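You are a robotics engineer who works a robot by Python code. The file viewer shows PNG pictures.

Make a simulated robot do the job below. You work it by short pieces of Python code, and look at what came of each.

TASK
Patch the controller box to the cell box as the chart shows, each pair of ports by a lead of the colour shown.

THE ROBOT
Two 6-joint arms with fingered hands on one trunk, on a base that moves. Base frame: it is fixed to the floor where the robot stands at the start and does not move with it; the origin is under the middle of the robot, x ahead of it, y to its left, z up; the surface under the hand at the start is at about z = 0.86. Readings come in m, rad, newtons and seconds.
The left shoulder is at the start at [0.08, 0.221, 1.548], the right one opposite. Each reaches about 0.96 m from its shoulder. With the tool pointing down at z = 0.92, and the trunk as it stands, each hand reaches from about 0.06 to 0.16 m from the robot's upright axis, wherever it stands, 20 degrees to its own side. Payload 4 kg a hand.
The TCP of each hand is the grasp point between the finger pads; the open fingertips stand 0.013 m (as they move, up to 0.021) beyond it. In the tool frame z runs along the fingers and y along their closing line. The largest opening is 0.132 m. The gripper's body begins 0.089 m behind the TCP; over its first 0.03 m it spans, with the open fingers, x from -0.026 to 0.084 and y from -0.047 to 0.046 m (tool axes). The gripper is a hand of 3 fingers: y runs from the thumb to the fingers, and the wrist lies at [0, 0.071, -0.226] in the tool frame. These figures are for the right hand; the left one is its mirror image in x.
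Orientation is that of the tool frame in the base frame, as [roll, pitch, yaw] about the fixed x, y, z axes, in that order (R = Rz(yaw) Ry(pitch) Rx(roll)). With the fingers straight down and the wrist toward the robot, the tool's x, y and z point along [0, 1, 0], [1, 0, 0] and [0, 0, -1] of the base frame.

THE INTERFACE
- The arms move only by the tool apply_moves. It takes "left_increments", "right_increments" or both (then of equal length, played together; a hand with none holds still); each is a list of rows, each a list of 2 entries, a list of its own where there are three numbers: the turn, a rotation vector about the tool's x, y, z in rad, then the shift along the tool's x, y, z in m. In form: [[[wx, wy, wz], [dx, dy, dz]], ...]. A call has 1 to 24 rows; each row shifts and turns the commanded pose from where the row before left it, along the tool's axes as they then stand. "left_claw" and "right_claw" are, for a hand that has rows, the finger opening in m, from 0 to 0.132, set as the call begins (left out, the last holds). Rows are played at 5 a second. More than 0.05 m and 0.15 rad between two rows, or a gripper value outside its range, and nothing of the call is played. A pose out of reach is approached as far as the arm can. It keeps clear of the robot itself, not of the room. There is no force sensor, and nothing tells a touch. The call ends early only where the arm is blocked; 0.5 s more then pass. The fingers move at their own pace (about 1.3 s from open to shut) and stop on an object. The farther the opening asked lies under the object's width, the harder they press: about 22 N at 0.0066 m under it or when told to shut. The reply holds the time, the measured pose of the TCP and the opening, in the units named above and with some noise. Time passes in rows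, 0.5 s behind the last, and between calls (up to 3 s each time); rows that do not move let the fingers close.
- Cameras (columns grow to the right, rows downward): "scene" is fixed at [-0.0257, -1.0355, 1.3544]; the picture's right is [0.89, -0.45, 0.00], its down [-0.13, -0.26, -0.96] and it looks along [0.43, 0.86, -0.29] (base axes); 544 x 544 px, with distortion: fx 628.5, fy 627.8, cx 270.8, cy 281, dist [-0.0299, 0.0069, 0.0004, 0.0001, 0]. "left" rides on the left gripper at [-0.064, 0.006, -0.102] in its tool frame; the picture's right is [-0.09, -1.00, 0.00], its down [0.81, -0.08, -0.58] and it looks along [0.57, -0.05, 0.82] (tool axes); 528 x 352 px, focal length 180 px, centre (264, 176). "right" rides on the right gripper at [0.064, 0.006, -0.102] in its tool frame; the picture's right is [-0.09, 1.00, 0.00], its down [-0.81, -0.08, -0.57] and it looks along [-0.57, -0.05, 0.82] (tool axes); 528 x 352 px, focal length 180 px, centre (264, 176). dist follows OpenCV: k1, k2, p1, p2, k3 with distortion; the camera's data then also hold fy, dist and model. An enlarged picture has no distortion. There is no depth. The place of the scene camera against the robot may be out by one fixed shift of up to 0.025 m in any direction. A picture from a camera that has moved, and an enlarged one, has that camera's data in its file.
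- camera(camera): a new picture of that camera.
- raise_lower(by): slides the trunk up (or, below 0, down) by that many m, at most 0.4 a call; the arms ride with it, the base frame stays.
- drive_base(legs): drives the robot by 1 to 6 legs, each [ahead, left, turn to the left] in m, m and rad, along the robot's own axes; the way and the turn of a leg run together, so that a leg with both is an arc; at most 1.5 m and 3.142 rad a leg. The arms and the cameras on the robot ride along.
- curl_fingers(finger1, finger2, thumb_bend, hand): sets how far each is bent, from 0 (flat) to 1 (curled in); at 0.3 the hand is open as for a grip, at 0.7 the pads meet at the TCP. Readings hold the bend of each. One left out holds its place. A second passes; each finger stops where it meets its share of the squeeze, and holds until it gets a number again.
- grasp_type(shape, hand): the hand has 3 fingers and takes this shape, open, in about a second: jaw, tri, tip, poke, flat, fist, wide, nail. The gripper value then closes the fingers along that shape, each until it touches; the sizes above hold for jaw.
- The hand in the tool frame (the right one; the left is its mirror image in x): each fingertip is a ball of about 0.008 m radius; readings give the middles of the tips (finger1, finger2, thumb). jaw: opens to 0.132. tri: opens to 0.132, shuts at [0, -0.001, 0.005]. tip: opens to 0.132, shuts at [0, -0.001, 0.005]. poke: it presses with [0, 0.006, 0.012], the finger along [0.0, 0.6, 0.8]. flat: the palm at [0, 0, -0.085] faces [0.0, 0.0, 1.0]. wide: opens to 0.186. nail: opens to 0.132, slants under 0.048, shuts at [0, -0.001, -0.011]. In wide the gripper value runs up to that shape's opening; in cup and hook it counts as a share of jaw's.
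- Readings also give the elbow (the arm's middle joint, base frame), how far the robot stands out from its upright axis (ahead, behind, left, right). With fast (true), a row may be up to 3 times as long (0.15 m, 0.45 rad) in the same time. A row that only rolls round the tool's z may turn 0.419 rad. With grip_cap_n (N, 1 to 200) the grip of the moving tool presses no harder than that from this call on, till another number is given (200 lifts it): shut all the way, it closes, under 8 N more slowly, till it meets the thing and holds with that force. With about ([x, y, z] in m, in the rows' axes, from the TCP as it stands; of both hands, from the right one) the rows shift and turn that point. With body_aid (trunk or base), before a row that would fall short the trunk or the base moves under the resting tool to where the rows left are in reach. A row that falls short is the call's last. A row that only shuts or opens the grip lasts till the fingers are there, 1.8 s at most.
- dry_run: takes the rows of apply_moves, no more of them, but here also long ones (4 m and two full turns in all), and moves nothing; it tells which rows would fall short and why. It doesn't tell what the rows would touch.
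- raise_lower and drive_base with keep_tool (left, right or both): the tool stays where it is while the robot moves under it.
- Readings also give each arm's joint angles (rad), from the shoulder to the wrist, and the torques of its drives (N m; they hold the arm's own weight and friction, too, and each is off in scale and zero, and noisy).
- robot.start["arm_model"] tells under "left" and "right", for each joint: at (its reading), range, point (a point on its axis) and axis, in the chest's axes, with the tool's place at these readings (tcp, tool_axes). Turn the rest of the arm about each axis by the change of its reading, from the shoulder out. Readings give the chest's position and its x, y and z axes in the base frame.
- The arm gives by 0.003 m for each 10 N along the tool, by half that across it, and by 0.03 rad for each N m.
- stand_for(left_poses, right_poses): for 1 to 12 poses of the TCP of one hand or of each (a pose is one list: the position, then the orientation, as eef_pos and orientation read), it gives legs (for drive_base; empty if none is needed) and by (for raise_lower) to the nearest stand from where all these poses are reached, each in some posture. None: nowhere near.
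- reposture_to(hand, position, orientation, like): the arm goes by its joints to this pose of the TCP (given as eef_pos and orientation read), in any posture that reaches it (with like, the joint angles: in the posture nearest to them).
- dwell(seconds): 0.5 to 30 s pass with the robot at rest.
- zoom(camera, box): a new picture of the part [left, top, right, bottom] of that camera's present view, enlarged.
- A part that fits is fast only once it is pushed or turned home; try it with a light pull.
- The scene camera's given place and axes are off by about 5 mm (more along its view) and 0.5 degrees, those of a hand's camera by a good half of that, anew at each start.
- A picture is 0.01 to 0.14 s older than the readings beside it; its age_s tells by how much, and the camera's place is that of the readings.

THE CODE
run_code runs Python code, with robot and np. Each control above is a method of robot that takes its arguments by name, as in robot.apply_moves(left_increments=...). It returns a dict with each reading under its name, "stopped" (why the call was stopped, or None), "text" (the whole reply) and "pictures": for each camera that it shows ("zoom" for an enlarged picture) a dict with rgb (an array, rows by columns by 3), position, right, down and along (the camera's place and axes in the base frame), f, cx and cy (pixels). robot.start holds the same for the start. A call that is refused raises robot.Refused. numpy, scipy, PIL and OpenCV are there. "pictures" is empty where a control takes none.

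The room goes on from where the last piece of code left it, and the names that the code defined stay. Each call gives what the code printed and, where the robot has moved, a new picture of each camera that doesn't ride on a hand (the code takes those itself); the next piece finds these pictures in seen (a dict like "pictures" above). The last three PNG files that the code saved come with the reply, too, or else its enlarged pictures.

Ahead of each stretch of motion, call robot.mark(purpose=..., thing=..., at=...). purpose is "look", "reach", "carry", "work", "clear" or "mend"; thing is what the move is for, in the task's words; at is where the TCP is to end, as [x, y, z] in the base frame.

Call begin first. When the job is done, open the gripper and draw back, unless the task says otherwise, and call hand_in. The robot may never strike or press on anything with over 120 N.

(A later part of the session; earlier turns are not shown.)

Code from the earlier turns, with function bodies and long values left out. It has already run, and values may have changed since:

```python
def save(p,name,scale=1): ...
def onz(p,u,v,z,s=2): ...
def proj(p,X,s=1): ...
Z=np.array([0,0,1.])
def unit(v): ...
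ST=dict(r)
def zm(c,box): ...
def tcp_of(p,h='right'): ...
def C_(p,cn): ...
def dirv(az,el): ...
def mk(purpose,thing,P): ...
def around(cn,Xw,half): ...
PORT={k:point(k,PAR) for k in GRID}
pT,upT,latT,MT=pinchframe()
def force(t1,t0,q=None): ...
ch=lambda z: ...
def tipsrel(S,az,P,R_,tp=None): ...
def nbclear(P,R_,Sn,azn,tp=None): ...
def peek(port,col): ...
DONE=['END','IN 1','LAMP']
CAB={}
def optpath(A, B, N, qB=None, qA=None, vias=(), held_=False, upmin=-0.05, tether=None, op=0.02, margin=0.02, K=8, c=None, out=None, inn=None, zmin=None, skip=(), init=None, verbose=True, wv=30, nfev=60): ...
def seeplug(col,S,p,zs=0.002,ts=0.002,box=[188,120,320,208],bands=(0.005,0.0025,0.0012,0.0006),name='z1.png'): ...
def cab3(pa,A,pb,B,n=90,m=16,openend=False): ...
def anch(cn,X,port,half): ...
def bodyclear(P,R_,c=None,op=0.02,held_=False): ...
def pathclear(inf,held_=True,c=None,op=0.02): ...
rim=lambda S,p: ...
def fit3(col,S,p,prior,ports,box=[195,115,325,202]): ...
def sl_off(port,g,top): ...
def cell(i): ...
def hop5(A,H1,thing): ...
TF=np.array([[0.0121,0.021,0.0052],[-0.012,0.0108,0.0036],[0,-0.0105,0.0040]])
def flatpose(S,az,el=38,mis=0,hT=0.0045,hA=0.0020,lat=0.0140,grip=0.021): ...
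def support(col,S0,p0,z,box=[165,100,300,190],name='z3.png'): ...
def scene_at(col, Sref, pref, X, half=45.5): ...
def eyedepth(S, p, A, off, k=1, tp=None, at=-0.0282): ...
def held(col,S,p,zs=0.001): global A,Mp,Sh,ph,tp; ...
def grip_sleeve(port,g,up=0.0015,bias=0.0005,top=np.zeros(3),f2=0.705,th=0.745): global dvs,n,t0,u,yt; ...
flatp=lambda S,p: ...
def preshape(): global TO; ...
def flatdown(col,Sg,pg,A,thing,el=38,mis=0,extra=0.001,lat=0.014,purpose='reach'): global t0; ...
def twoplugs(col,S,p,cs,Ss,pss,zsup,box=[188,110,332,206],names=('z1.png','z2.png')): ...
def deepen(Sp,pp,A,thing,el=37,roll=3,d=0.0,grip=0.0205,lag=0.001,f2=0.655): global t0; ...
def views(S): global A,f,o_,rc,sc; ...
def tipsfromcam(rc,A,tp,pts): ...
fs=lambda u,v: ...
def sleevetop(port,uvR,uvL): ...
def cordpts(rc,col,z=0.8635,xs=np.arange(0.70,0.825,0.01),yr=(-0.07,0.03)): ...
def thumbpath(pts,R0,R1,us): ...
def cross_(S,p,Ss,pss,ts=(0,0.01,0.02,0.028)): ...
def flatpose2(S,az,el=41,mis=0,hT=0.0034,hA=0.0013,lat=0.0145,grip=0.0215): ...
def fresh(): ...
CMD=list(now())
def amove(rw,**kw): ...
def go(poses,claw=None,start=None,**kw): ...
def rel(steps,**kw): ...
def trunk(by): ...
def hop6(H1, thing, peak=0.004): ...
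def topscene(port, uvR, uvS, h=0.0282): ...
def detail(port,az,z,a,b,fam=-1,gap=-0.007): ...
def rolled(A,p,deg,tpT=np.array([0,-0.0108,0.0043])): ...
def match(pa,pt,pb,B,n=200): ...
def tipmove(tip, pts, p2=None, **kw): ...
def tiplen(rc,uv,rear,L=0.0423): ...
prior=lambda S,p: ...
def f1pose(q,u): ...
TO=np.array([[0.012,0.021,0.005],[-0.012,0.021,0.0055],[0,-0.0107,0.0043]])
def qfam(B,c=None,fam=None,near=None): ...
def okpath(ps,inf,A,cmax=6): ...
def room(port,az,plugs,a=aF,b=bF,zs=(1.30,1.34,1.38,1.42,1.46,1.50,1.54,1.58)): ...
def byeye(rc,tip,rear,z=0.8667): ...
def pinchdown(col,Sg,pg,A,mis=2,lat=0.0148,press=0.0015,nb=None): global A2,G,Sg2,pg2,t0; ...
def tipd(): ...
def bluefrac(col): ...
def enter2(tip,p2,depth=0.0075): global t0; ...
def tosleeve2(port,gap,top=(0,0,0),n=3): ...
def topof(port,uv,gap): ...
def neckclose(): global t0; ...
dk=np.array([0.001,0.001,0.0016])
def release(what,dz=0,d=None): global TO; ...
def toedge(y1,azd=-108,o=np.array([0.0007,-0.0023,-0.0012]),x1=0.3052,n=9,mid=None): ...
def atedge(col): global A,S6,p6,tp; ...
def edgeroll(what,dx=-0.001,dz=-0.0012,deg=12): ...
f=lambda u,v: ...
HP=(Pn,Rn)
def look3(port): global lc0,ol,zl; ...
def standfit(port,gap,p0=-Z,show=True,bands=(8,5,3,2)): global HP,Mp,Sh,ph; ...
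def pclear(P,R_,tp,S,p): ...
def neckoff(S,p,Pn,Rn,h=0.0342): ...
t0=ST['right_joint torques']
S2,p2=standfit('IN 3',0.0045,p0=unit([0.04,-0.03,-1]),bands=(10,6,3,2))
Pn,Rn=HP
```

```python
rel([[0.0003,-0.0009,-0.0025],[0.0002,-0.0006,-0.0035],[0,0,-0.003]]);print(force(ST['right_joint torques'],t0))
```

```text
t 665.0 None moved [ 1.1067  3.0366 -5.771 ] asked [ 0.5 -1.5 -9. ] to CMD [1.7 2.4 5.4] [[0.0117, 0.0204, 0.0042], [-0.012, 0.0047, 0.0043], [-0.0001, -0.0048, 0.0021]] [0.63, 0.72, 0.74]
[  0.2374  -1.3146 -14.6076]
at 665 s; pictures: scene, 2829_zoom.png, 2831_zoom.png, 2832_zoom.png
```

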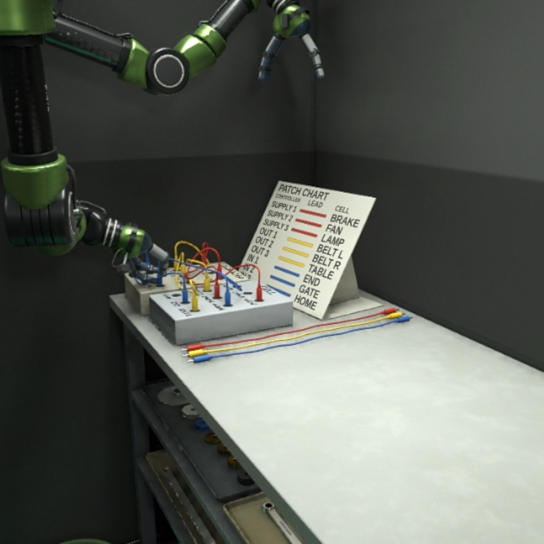

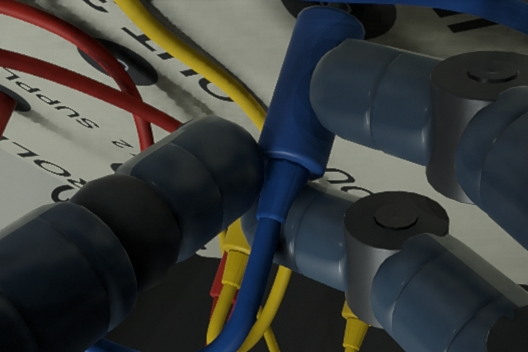

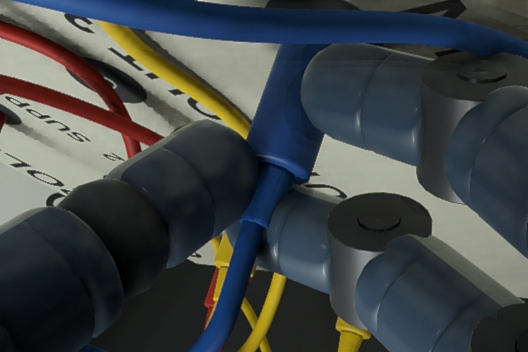

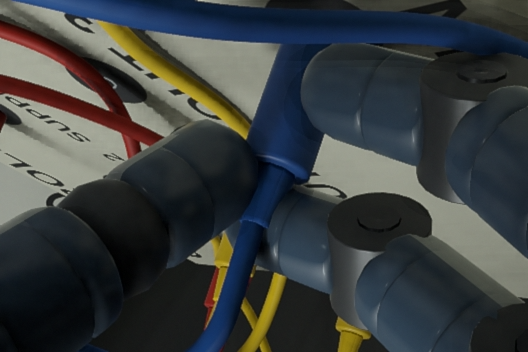

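```python
g=peek('IN 3','blue')
```

```text
gap by scene [-0.2, -0.3, -0.3] ring 0.82
at 665 s; pictures: z1.png, z2.png
```

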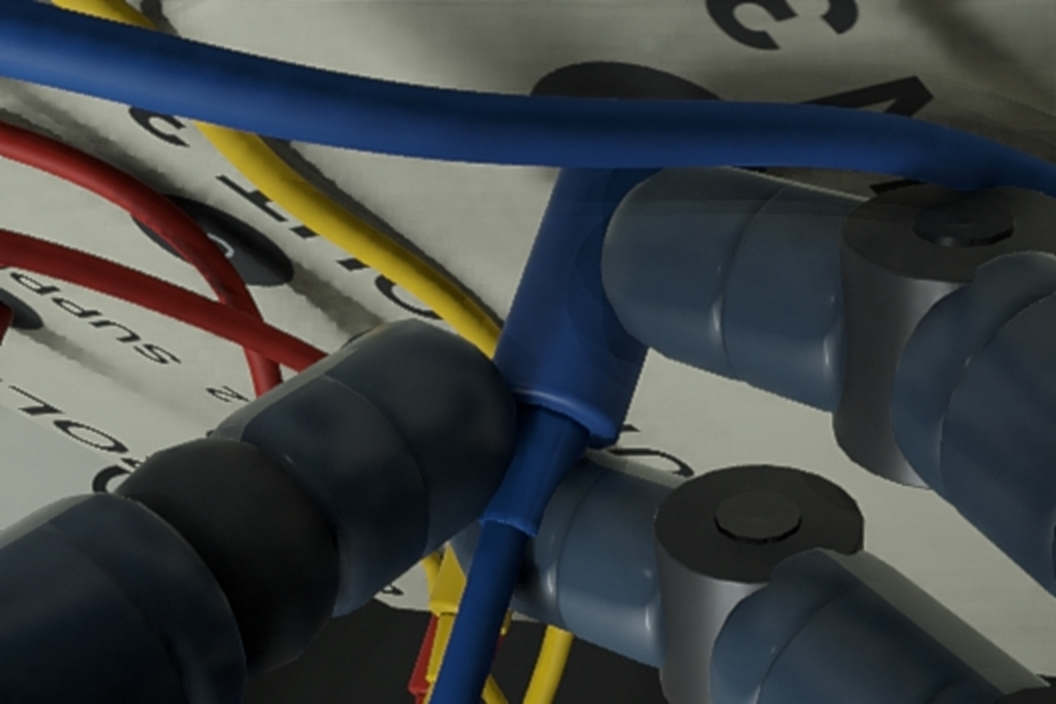

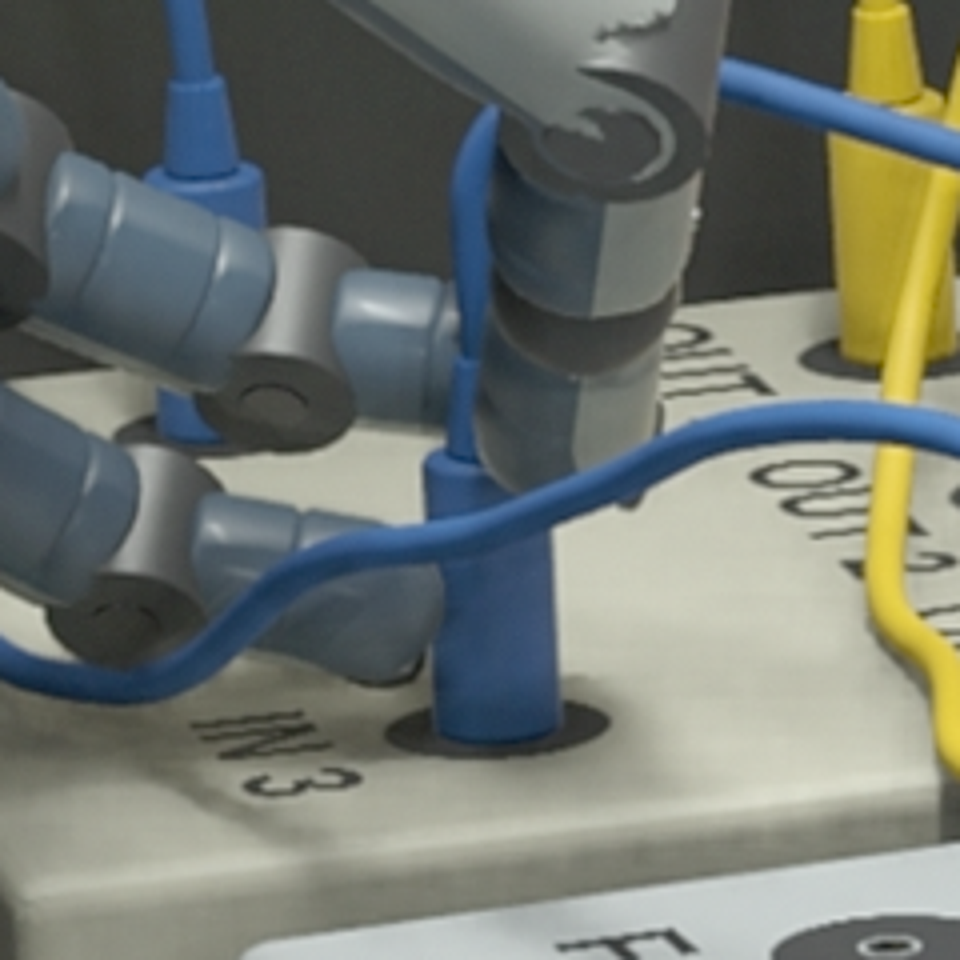

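```python
mk('work','blue plug in IN 3 (light pull)',CMD[0]+Z*0.011);rel([[0,0,0.004],[0,0,0.004],[0,0,0.003]]);print(force(ST['right_joint torques'],t0))
```

```text
t 666.3 None moved [ 0.462  -3.932   3.5782] asked [ 0.  0. 11.] to CMD [ 2.2 -1.6 -2. ] [[0.0115, 0.0221, 0.0057], [-0.0119, 0.0105, 0.0049], [-0.0008, -0.0016, 0.0005]] [0.61, 0.69, 0.75]
[-1.9057 -1.225   0.351 ]
at 666 s; pictures: scene, 2839_zoom.png, 2841_zoom.png, 2842_zoom.png
```

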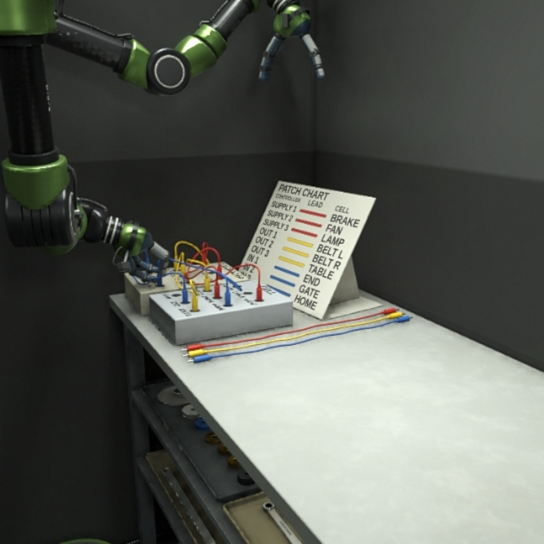

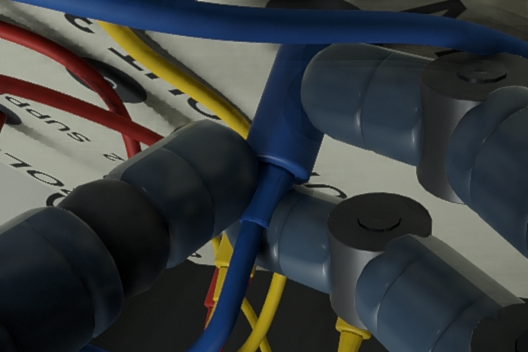

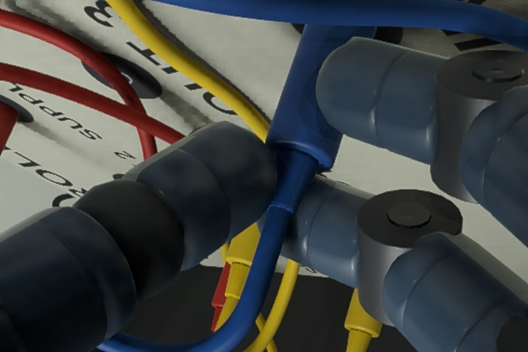

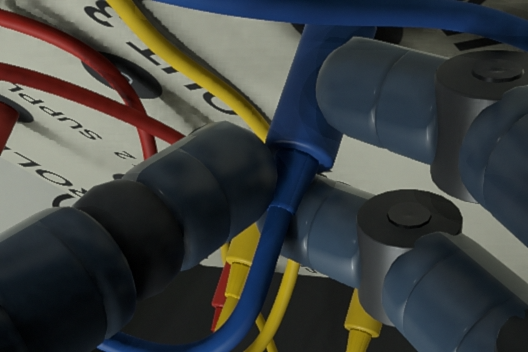

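```python
g=peek('IN 3','blue');scn=C_(around('scene',np.array([0.82,0.04,0.87]),55),'scene');save(scn,'z3.png',2)
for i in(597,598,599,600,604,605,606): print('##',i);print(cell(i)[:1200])
```

```text
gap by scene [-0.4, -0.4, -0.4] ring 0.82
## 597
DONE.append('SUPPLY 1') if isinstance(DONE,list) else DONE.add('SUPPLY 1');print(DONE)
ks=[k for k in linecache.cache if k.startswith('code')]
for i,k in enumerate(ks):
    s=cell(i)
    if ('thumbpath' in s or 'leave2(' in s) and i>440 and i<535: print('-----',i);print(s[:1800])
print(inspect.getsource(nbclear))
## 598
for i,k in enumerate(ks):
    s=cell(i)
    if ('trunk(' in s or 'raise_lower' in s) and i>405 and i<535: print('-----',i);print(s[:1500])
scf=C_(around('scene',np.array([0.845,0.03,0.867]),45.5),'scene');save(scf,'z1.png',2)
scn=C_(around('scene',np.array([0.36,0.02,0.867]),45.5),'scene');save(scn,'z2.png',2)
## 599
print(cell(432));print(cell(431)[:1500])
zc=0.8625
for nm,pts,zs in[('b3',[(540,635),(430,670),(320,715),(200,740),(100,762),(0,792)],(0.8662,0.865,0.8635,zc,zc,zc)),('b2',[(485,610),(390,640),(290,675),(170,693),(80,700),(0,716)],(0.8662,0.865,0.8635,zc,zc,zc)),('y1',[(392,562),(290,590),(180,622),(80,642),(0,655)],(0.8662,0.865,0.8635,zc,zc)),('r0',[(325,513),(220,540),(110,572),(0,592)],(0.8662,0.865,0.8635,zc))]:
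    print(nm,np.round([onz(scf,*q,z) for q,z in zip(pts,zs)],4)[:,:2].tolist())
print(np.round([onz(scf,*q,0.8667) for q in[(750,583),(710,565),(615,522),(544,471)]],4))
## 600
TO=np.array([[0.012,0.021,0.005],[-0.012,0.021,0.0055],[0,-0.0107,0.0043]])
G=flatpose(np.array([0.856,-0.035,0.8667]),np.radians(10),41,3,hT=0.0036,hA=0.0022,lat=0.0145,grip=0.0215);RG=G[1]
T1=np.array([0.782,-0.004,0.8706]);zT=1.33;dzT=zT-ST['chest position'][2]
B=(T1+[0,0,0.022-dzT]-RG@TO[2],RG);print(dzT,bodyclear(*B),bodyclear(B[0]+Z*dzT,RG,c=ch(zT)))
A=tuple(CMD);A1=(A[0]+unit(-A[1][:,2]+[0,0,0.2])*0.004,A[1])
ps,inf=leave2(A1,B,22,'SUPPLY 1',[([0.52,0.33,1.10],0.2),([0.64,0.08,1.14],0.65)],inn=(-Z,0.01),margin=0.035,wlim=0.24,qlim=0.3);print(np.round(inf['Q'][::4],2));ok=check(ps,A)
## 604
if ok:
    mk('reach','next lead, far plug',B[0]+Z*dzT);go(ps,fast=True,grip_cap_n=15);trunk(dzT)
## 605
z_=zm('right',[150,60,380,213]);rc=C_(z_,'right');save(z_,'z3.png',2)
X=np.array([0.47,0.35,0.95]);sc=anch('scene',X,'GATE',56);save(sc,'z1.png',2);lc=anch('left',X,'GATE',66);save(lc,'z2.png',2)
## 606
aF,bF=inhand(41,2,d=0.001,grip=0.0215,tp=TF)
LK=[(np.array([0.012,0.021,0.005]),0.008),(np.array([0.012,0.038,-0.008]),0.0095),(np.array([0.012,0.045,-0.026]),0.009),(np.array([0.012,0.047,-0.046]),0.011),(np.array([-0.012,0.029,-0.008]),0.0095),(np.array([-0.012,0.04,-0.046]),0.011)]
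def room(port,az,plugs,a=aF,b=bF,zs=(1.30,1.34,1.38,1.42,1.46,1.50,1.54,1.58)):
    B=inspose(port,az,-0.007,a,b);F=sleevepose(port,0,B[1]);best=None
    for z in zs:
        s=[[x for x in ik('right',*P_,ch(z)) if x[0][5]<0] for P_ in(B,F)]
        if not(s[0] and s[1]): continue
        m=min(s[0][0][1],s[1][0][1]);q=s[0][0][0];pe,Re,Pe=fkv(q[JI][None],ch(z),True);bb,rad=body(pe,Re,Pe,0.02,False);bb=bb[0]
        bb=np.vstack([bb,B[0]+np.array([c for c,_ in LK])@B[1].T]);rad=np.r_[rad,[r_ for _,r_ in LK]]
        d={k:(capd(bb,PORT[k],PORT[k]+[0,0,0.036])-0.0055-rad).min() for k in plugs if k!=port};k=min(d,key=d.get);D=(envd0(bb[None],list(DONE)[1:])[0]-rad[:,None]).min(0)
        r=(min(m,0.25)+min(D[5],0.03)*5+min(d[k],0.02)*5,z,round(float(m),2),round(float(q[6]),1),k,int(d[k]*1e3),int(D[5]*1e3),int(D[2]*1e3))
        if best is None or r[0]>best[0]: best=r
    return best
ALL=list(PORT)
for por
at 666 s; pictures: z1.png, z2.png, z3.png
```

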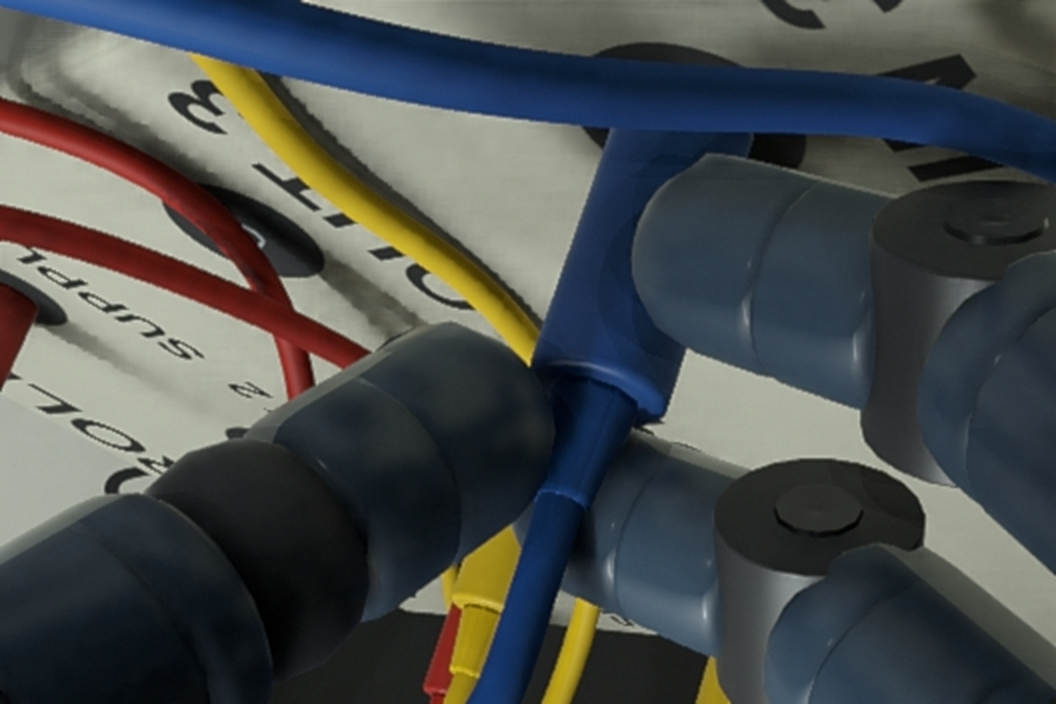

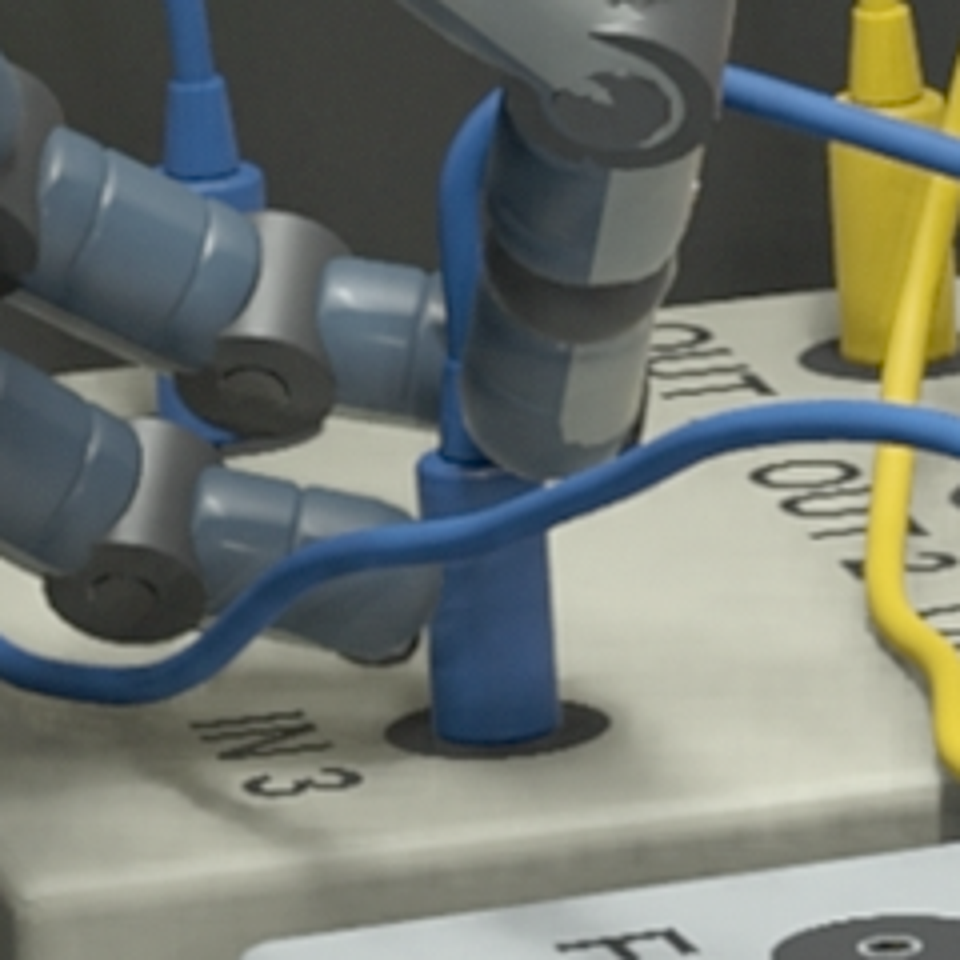

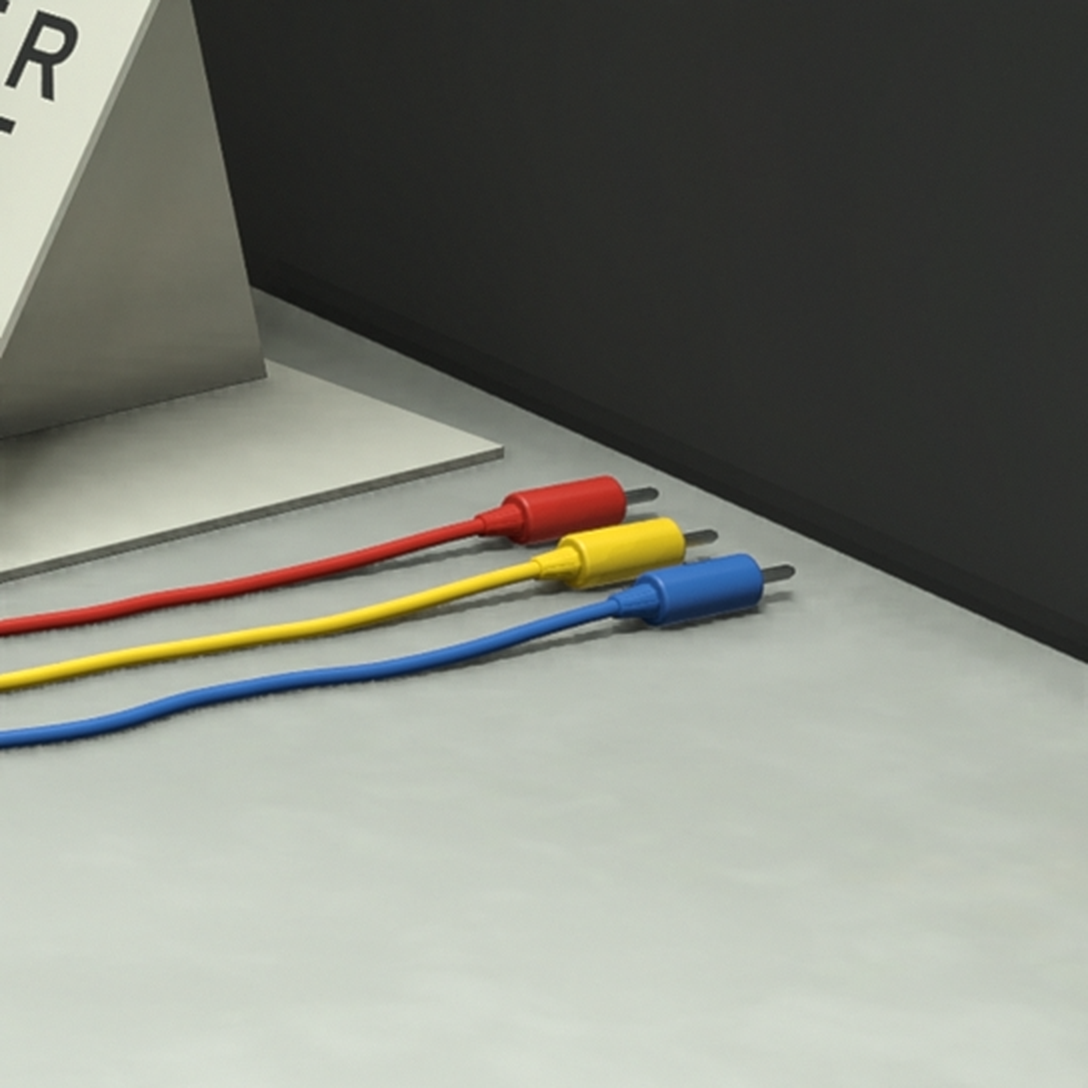

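```python
DONE.append('IN 3');print(DONE)
for y1 in(-0.07,-0.05,-0.035,-0.02,0.0):
    for azd in(-100,-108,-120,-135,-150):
        p=dirv(np.radians(azd),0);S=np.array([0.3052,y1,0.8667])+p*0.0215;G=flatpose(S,np.radians(azd),41,0,hT=0.0036,hA=0.0022,lat=0.0148,grip=0.0215);Er=rolled(G,p,12)
        a,b=bodyclear(*G,c=ch(1.54)),bodyclear(*Er,c=ch(1.54));rear=S-p*0.038
        print(y1,azd,'dist',[round(float(np.linalg.norm((rear-PORT[k])[:2])),3) for k in('GATE','TABLE','FAN')],a[1:] if a!='out of reach' else a,b[1:] if b!='out of reach' else b)
```

```text
['END', 'IN 1', 'LAMP', 'SUPPLY 3', 'BELT L', 'OUT 1', 'BELT R', 'OUT 2', 'BRAKE', 'SUPPLY 1', 'HOME', 'IN 3']
-0.07 -100 dist [0.387, 0.341, 0.319] (0.16, {'table': 0}) (0.45, {'table': -1})
-0.07 -108 dist [0.386, 0.34, 0.319] (0.22, {'table': 0}) (0.48, {'table': -1})
-0.07 -120 dist [0.385, 0.339, 0.319] (0.31, {'table': 0}) (0.54, {'table': -2})
-0.07 -135 dist [0.385, 0.339, 0.321] (0.42, {'table': 0, 'plugs': 26, 'cables': 31}) (0.44, {'table': -3, 'plugs': 15, 'cables': 18})
-0.07 -150 dist [0.386, 0.339, 0.324] (0.37, {'table': 0, 'plugs': 32, 'cables': 38}) (0.32, {'table': -4, 'plugs': -2, 'cables': 3})
-0.05 -100 dist [0.371, 0.327, 0.3] (0.2, {'table': 0, 'cell': 29}) (0.47, {'table': -1, 'cell': 29})
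-0.05 -108 dist [0.37, 0.326, 0.3] (0.26, {'table': 0, 'cell': 33}) (0.51, {'table': -1, 'cell': 27})
-0.05 -120 dist [0.369, 0.324, 0.3] (0.35, {'table': 0, 'plugs': 33, 'cables': 37}) (0.52, {'table': -2, 'cell': 31})
-0.05 -135 dist [0.369, 0.324, 0.302] (0.44, {'table': 0, 'plugs': 17, 'cables': 22}) (0.4, {'table': -3, 'cell': 33, 'plugs': 10, 'cables': 14})
-0.05 -150 dist [0.37, 0.325, 0.304] (0.33, {'table': 0, 'plugs': 19, 'cables': 25}) (0.28, {'table': -4, 'cell': 39, 'plugs': -12, 'cables': -6})
-0.035 -100 dist [0.359, 0.317, 0.285] (0.23, {'table': 0, 'cell': 17}) (0.49, {'table': -1, 'cell': 17})
-0.035 -108 dist [0.358, 0.315, 0.285] (0.29, {'table': 0, 'cell': 20}) (0.52, {'table': -1, 'cell': 15})
-0.035 -120 dist [0.357, 0.314, 0.286] (0.37, {'table': 0, 'cell': 28, 'plugs': 24, 'cables': 28}) (0.49, {'table': -2, 'cell': 19, 'plugs': 34, 'cables': 37})
-0.035 -135 dist [0.357, 0.313, 0.287] (0.41, {'table': 0, 'cell': 38, 'plugs': 13, 'cables': 18}) (0.37, {'table': -3, 'cell': 23, 'plugs': 7, 'cables': 10})
-0.035 -150 dist [0.358, 0.314, 0.29] (0.31, {'table': 0, 'plugs': 11, 'cables': 18}) (0.26, {'table': -4, 'cell': 33, 'plugs': -15, 'cables': -9})
-0.02 -100 dist [0.348, 0.307, 0.271] (0.25, {'table': 0, 'cell': 6}) (0.5, {'table': -1, 'cell': 7})
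-0.02 -108 dist [0.347, 0.306, 0.271] (0.31, {'table': 0, 'cell': 9, 'plugs': 36, 'cables': 37}) (0.54, {'table': -1, 'cell': 4})
-0.02 -120 dist [0.346, 0.304, 0.271] (0.4, {'table': 0, 'cell': 16, 'plugs': 17, 'cables': 20}) (0.46, {'table': -2, 'cell': 8, 'plugs': 30, 'cables': 33})
-0.02 -135 dist [0.346, 0.303, 0.273] (0.39, {'table': 0, 'cell': 26, 'plugs': 3, 'cables': 7}) (0.34, {'table': -3, 'cell': 11, 'plugs': 0, 'cables': 2})
-0.02 -150 dist [0.347, 0.304, 0.275] (0.29, {'table': 0, 'cell': 39, 'plugs': 6, 'cables': 13}) (0.23, {'table': -4, 'cell': 21, 'plugs': -15, 'cables': -8})
0.0 -100 dist [0.334, 0.294, 0.252] (0.28, {'table': 0, 'cell': -2, 'plugs': 29, 'cables': 31}) (0.52, {'table': -1, 'cell': 0})
0.0 -108 dist [0.333, 0.293, 0.252] (0.34, {'table': 0, 'cell': -1, 'plugs': 22, 'cables': 23}) (0.53, {'table': -2, 'cell': -4, 'plugs': 32, 'cables': 35})
0.0 -120 dist [0.331, 0.291, 0.252] (0.43, {'table': 0, 'cell': 2, 'plugs': 11, 'cables': 15}) (0.43, {'table': -2, 'cell': -3, 'plugs': 22, 'cables': 23})
0.0 -135 dist [0.331, 0.29, 0.254] (0.36, {'table': 0, 'cell': 14, 'plugs': -8, 'cables': -5}) (0.31, {'table': -3, 'cell': 0, 'plugs': -5, 'cables': -1})
0.0 -150 dist [0.332, 0.29, 0.256] (0.26, {'table': 0, 'cell': 24, 'plugs': -3, 'cables': 2}) (0.21, {'table': -4, 'cell': 7, 'plugs': -26, 'cables': -22})
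at 666 s; pictures: none, as the robot has not moved
```

```python
FE={}
for nm,t_,r_ in[('b2',(795,572),(612,606)),('y1',(718,536),(535,568)),('r0',(658,492),(480,523))]:
    S_,p_,L=byeye(scn,t_,r_,0.865);FE[nm]=(S_+dk,np.arctan2(p_[1],p_[0]));print(nm,np.round(S_+dk,4),round(np.degrees(FE[nm][1]),1),round(L,4))
zc=0.8625
for nm,pts,zs in[('b2',[(612,606),(520,632),(430,660),(330,678),(200,698),(100,728)],(0.865,0.864,0.8625,0.861,0.861,0.861)),('y1',[(535,568),(440,595),(330,622),(200,645),(100,663)],(0.865,0.864,0.862,0.861,0.861))]:
    print(nm,np.round([onz(scn,*q,z)+dk for q,z in zip(pts,zs)],4)[:,:2].tolist())
Sb2=np.array([0.8554,0.0103,0.8667]);Sy1=np.array([0.8554,0.0384,0.8667])
for dy in(0,-0.004,-0.008,-0.012,-0.016):
    for az in(2,8):
        G=flatpose(Sb2+[0,dy,0],np.radians(az),41,2,hT=0.0036,hA=0.0022,lat=0.0148,grip=0.0215);print(dy,az,nbclear(*G,Sy1,0.03,tp=[[0.012,0.021,0.005],[-0.012,0.021,0.0055],[0,-0.0107,0.0043]]),bodyclear(*G,c=ch(1.33))[1:])
```

```text
b2 [0.855  0.0106 0.8666] -0.8 0.0512
y1 [0.8552 0.0387 0.8666] -1.6 0.0512
r0 [0.8627 0.0704 0.8666] -1.1 0.0509
b2 [[0.818, 0.0111], [0.791, 0.0089], [0.7651, 0.0067], [0.7414, 0.0108], [0.709, 0.0135], [0.6798, 0.0081]]
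y1 [[0.8181, 0.0397], [0.7897, 0.037], [0.7605, 0.0381], [0.7278, 0.0413], [0.7017, 0.0418]]
0 2 [32.9, -5.1] (0.71, {'table': 0})
0 8 [34.5, -2.7] (0.64, {'table': 0})
-0.004 2 [36.9, -3.3] (0.7, {'table': 0})
-0.004 8 [38.5, 0.2] (0.64, {'table': 0})
-0.008 2 [40.9, -0.7] (0.7, {'table': 0})
-0.008 8 [42.5, 3.3] (0.63, {'table': 0})
-0.012 2 [44.9, 2.4] (0.69, {'table': 0})
-0.012 8 [46.5, 6.4] (0.63, {'table': 0})
-0.016 2 [48.9, 5.5] (0.69, {'table': 0})
-0.016 8 [50.5, 9.2] (0.63, {'table': 0})
at 666 s; pictures: none, as the robot has not moved
```

```python
release('blue plug in IN 3',0)
X=np.array([0.44,0.26,0.96]);sct=anch('scene',X,'GATE',66);save(sct,'z1.png',2);lct=anch('left',X,'GATE',70);save(lct,'z2.png',2)
dv=np.array([-0.001,-0.014,0]);G=flatpose(Sb2+dv,np.radians(5),41,2,hT=0.0036,hA=0.0022,lat=0.0148,grip=0.0215);RG=G[1]
T1=np.array([0.797,0.0095+0.006,0.8709]);zT=1.33;dzT=zT-ST['chest position'][2]
B=(T1+[-0.008,0.002,0.022-dzT]-RG@TO[2],RG);print(dzT,bodyclear(*B),bodyclear(B[0]+Z*dzT,RG,c=ch(zT)));A=tuple(CMD);qB=qfam(B);print(qB,ST['right_joint angles'],A[0])
ps,inf=optpath(A,B,20,qB=qB,out=(unit([-0.3,-0.2,1]),0.04),inn=(-Z,0.01),margin=0.05,wlim=0.24,qlim=0.3)
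print(np.round([p+R_@MT for p,R_ in ps][::2],3).tolist());pathclear(inf,False);ok=okpath(ps,inf,A)
```

```text
[[0.0121, 0.0216, 0.0041], [-0.0124, 0.0203, 0.0057], [0.0002, -0.011, 0.0048]]
t 669.0 None moved [-26.0628  -8.6142  32.4085] asked [-26.1708  -6.6749  32.0797] to CMD [ 1.9 -3.5 -2. ] [[0.0121, 0.0213, 0.0048], [-0.0123, 0.0211, 0.0054], [0.0002, -0.011, 0.0048]] [0.62, 0.62, 0.68]
scene ring 0.69
left ring 1.0
-0.2097 ([0.07, 0.56, 0.0, 1.21, 0.74, -1.48, 0.64], 0.53, {}) ([0.06, 0.57, 0.0, 1.21, 0.74, -1.47, 0.65], 0.53, {'table': 23})
[ 0.0672  0.564   0.      1.2121  0.7384 -1.4777  0.6444] [-1.333, -0.009, 0.0, 1.588, -1.239, -1.581, -0.944] [0.3593 0.3275 0.9902]
{'cost': 0.95, 'pen': {'len': 0.16, 'rot': 0.3, 'q': 0.11, 'acc': 0.2, 'qacc': 0.15, 'out': 0.03}, 'clear': {'plugs': 0.033}, 'wmax': 0.197, 'vmax': 0.042}
[[0.363, 0.333, 1.001], [0.356, 0.324, 1.036], [0.377, 0.307, 1.062], [0.421, 0.279, 1.08], [0.482, 0.244, 1.086], [0.549, 0.203, 1.087], [0.617, 0.158, 1.087], [0.683, 0.109, 1.088], [0.735, 0.063, 1.091], [0.779, 0.018, 1.097]]
plugs [9, 16, 33, 46, 53, 61, 72, 85, 77, 76, 80, 88, 87, 89, 99, 99, 99, 99, 99, 99, 99]
cables [23, 33, 52, 68, 76, 81, 86, 83, 82, 87, 90, 81, 83, 90, 99, 99, 99, 99, 99, 99, 99]
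right 20 rows; far: [] min margin 0.15 max step 0.13 end q [ 0.07  0.56  0.    1.21  0.74 -1.48  0.64]
right clear {'table': (0.115, 0, 0), 'back': (0.088, 19, 0), 'left': (0.142, 0, 10), 'cell': (0.07, 0, 0), 'ctrl': (0.055, 0, 0), 'chart': (0.053, 17, 2)}
every row is in reach
at 669 s; pictures: scene, z1.png, z2.png
```

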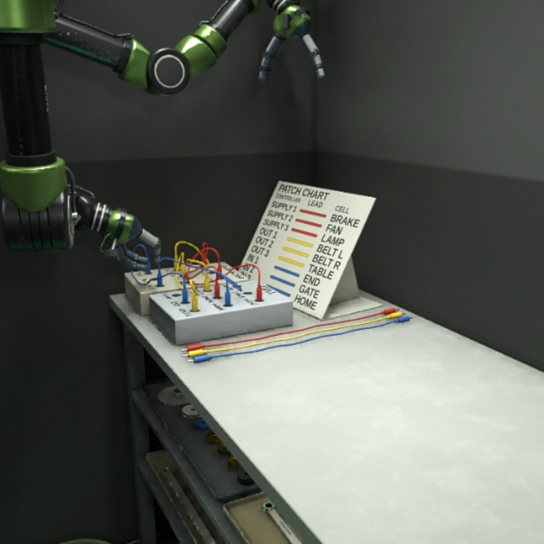

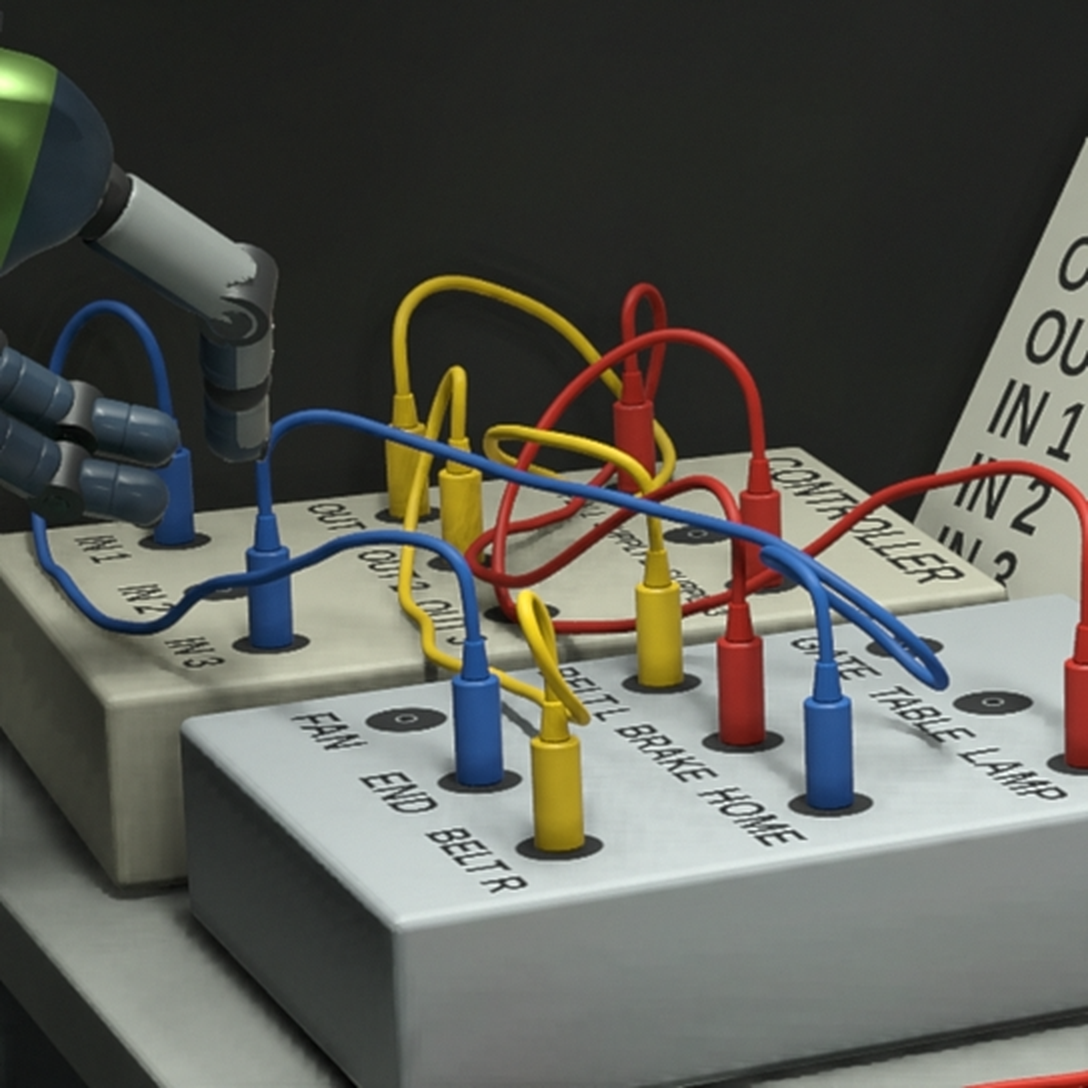

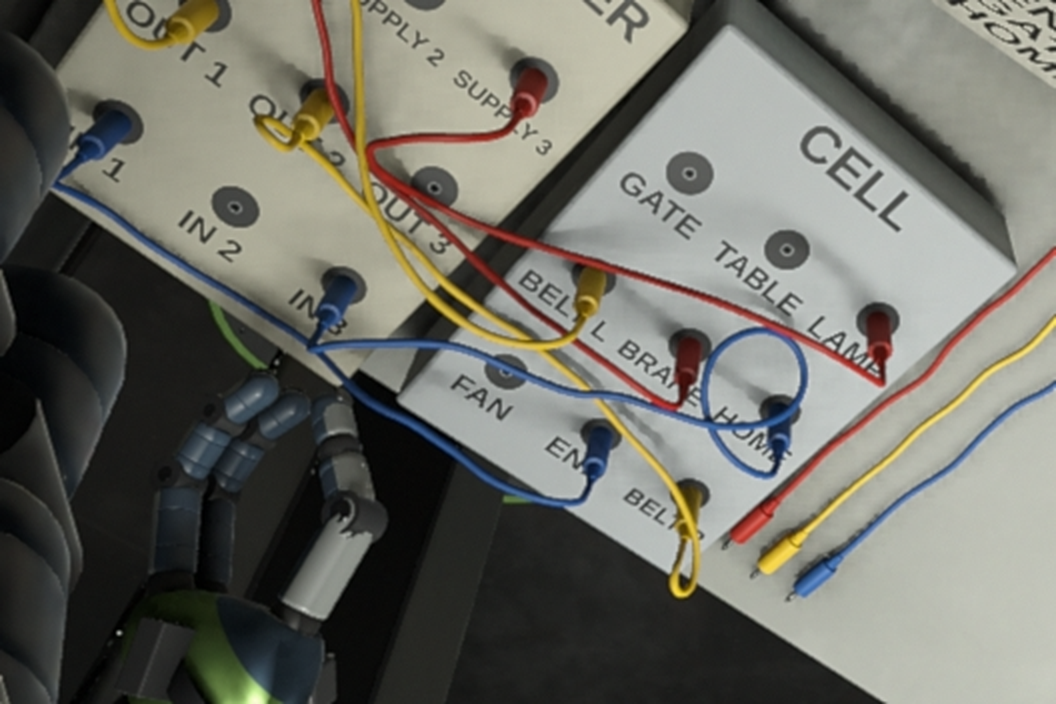

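```python
CAB['b3']=cab3(sct,[(264,515),(264,455),(290,422),(330,415),(400,435),(500,470),(620,497),(740,530),(820,570),(890,615),(935,660),(942,682),(915,675),(870,635),(810,585),(770,553),(795,560),(820,600),(826,660)],lct,[(325,325),(314,346),(340,345),(420,345),(490,365),(560,392),(630,397),(700,424),(765,424),(800,400),(802,360),(765,330),(720,350),(705,400),(725,455),(760,474),(778,455)],m=22);print(np.round(CAB['b3'],3).tolist())
ps,inf=optpath(A,B,20,qB=qB,out=(unit([-0.3,-0.2,1]),0.04),inn=(-Z,0.01),margin=0.05,wlim=0.24,qlim=0.3);pathclear(inf,False)
if okpath(ps,inf,A):
    mk('reach','third blue lead, far plug',B[0]+Z*dzT);go(ps,fast=True,grip_cap_n=15);trunk(dzT)
```

```text
miss 0.9 mm, length 0.394
[[0.385, 0.339, 0.96], [0.391, 0.337, 0.977], [0.405, 0.328, 0.983], [0.416, 0.313, 0.982], [0.426, 0.297, 0.979], [0.433, 0.28, 0.978], [0.438, 0.262, 0.979], [0.445, 0.244, 0.979], [0.454, 0.228, 0.978], [0.463, 0.211, 0.977], [0.469, 0.194, 0.977], [0.476, 0.176, 0.974], [0.485, 0.161, 0.969], [0.496, 0.151, 0.959], [0.508, 0.155, 0.945], [0.51, 0.172, 0.939], [0.502, 0.186, 0.947], [0.489, 0.188, 0.96], [0.477, 0.18, 0.971], [0.469, 0.164, 0.977], [0.469, 0.146, 0.975], [0.47, 0.135, 0.96]]
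{'cost': 0.95, 'pen': {'len': 0.16, 'rot': 0.3, 'q': 0.11, 'acc': 0.2, 'qacc': 0.15, 'out': 0.03}, 'clear': {'plugs': 0.033}, 'wmax': 0.197, 'vmax': 0.042}
plugs [9, 16, 33, 46, 53, 61, 73, 85, 77, 76, 80, 88, 87, 89, 99, 99, 99, 99, 99, 99, 99]
cables [19, 28, 44, 58, 65, 71, 75, 80, 80, 84, 88, 81, 83, 90, 99, 99, 99, 99, 99, 99, 99]
right 20 rows; far: [] min margin 0.15 max step 0.13 end q [ 0.07  0.56  0.    1.21  0.74 -1.48  0.64]
right clear {'table': (0.115, 0, 0), 'back': (0.088, 19, 0), 'left': (0.142, 0, 10), 'cell': (0.07, 0, 0), 'ctrl': (0.055, 0, 0), 'chart': (0.053, 17, 2)}
every row is in reach
t 673.6 err [ 0.1 -3.6 -0.3] to CMD [ 0.1 -3.6 -0.3] [-0.001 -0.004 -0.004] cz 1.5409
676.8 None [0.0057, 0.1692, 1.3362] to CMD [ 1.1 -4.3 -1.3] [[0.0121, 0.0213, 0.0048], [-0.0123, 0.0211, 0.0054], [0.0002, -0.011, 0.0048]]
at 677 s; pictures: scene, 2865_zoom.png
```

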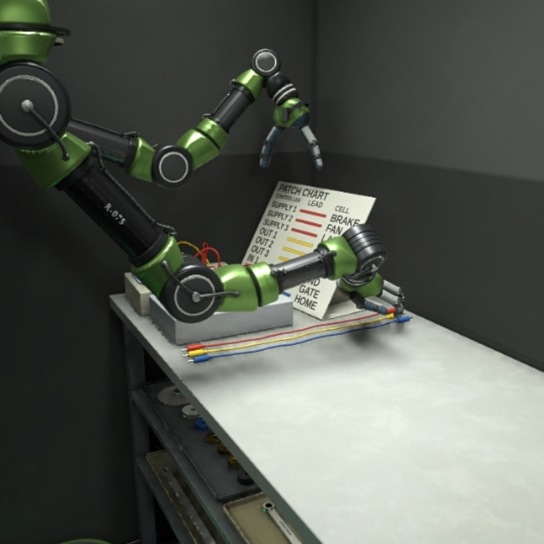

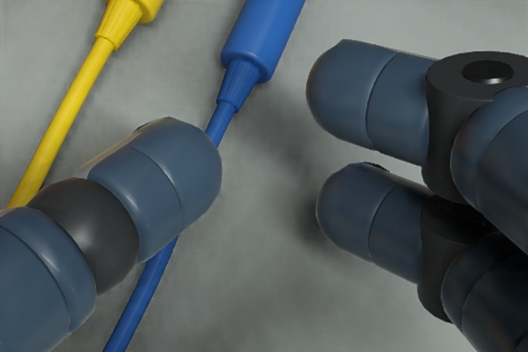

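```python
z_=zm('right',[150,60,380,213]);rc=C_(z_,'right');save(z_,'z3.png',2);A=tcp_of(z_);print((A[0]-CMD[0])*1e3,A[0]+A[1]@TO[2])
for X in[Sb2,Sb2-[0.038,0,0],[0.797,0.0095,0.865],[0.765,0.0067,0.863],Sy1]: print(np.round(proj(rc,np.array(X),2)))
```

```text
[ 1.0983 -4.2631 -1.3415] [0.7901 0.0132 0.8915]
[558. 239.]
[482. 394.]
[438. 491.]
[373. 660.]
[432. 168.]
at 677 s; pictures: z3.png
```

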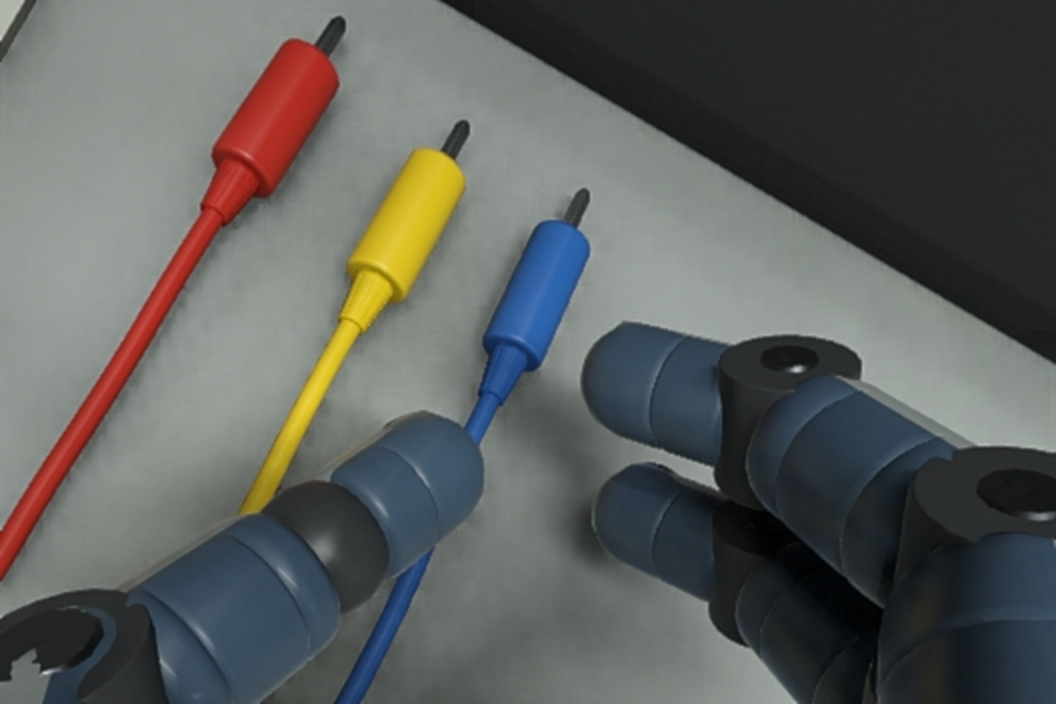

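```python
c3=np.array([onz(rc,*q,z) for q,z in zip([(492,398),(473,435),(412,575),(347,700)],(0.8665,0.866,0.8637,0.863))]);print(np.round(c3,4).tolist())
for nm,t_,r_ in[('b2',(586,189),(492,398)),('y1',(465,121),(351,323)),('r0',(341,16),(213,212))]:
    S_,p_,L=byeye(rc,t_,r_);FE[nm]=(S_,np.arctan2(p_[1],p_[0]));print(nm,np.round(S_,4),round(np.degrees(FE[nm][1]),1),round(L,4))
Sb2=FE['b2'][0];yr=np.interp(0.797,c3[::-1,0],c3[::-1,1]);print(yr)
dv=np.array([-0.001,-0.015,0]);G=flatpose(Sb2+dv,np.radians(5),41,2,hT=0.0036,hA=0.0022,lat=0.0148,grip=0.0215);TG=G[0]+G[1]@TF[2];print(TG,nbclear(*G,*FE['y1']))
T1=np.array([0.797,yr+0.0062,0.8709])
pts=[T1+[-0.004,0,0.012],T1+[-0.001,0.0003,0.004],T1+dv*0.05-Z*0.0002,T1+dv*0.4-Z*0.0004,T1+dv*0.85-Z*0.0004,T1+dv*1.08,T1+dv+[0,0.002,0.007],T1+dv+[0.014,0.006,0.015],TG+[-0.008,0,0.016],TG+[0,0,0.015]]
ps=thumbpath(pts,A[1],G[1],[0.5,1]+[1]*8);mk('reach','third blue lead, far plug (drag it clear of its neighbour first)',G[0]);go(ps,start=A)
```

```text
[[0.8177, 0.0082, 0.8665], [0.8095, 0.0083, 0.866], [0.7813, 0.0071, 0.8637], [0.7571, 0.0077, 0.863]]
b2 [0.8551 0.0093 0.8667] 1.6 0.0516
y1 [0.8548 0.0373 0.8667] 0.2 0.0511
r0 [0.8618 0.068  0.8667] 0.5 0.0514
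0.007752531376252681
[0.8309 0.0071 0.8703] [49.1, 7.5]
t 680.0 err [-0.7  1.2  1.9] to CMD [ 0.4 -3.1  0.6] [-0.005 -0.004 -0.003] cz 1.3361
at 680 s; pictures: scene
```

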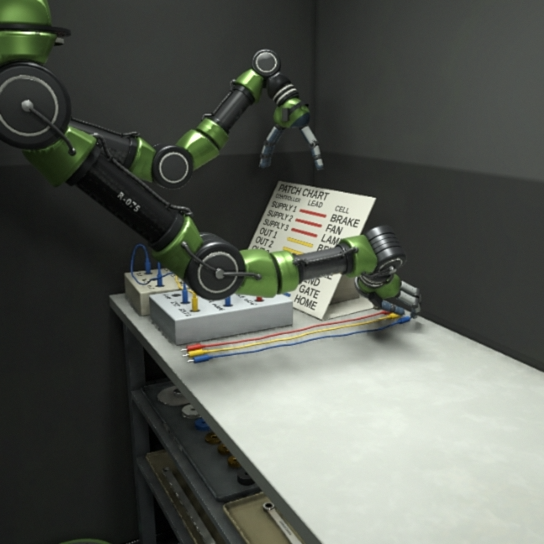

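```python
z_=zm('right',[150,60,380,213]);rc=C_(z_,'right');save(z_,'z3.png',2)
Sg,pg,A=seeplug('blue',Sb2+dv,dirv(np.radians(4),0),zs=0.00005);azg=np.arctan2(pg[1],pg[0]);print(tipsrel(Sg,azg,*A).tolist(),(A[0]-CMD[0])*1e3)
G=flatpose(Sg,azg,41,2,hT=0.0036,hA=0.0022,lat=0.0148,grip=0.0215);print(nbclear(*G,*FE['y1']))
```

```text
S [0.8536 0.0077 0.8668] az 11.7 tilt 0.1 misfit [0.103] shift [] bleed [-0.3]
[[6.2, -19.3, 37.4], [20.2, -29.2, 20.6], [22.1, 4.7, 19.5]] [ 1.1247 -3.6679 -0.2624]
[37.3, 1.8]
at 680 s; pictures: z3.png, z1.png
```

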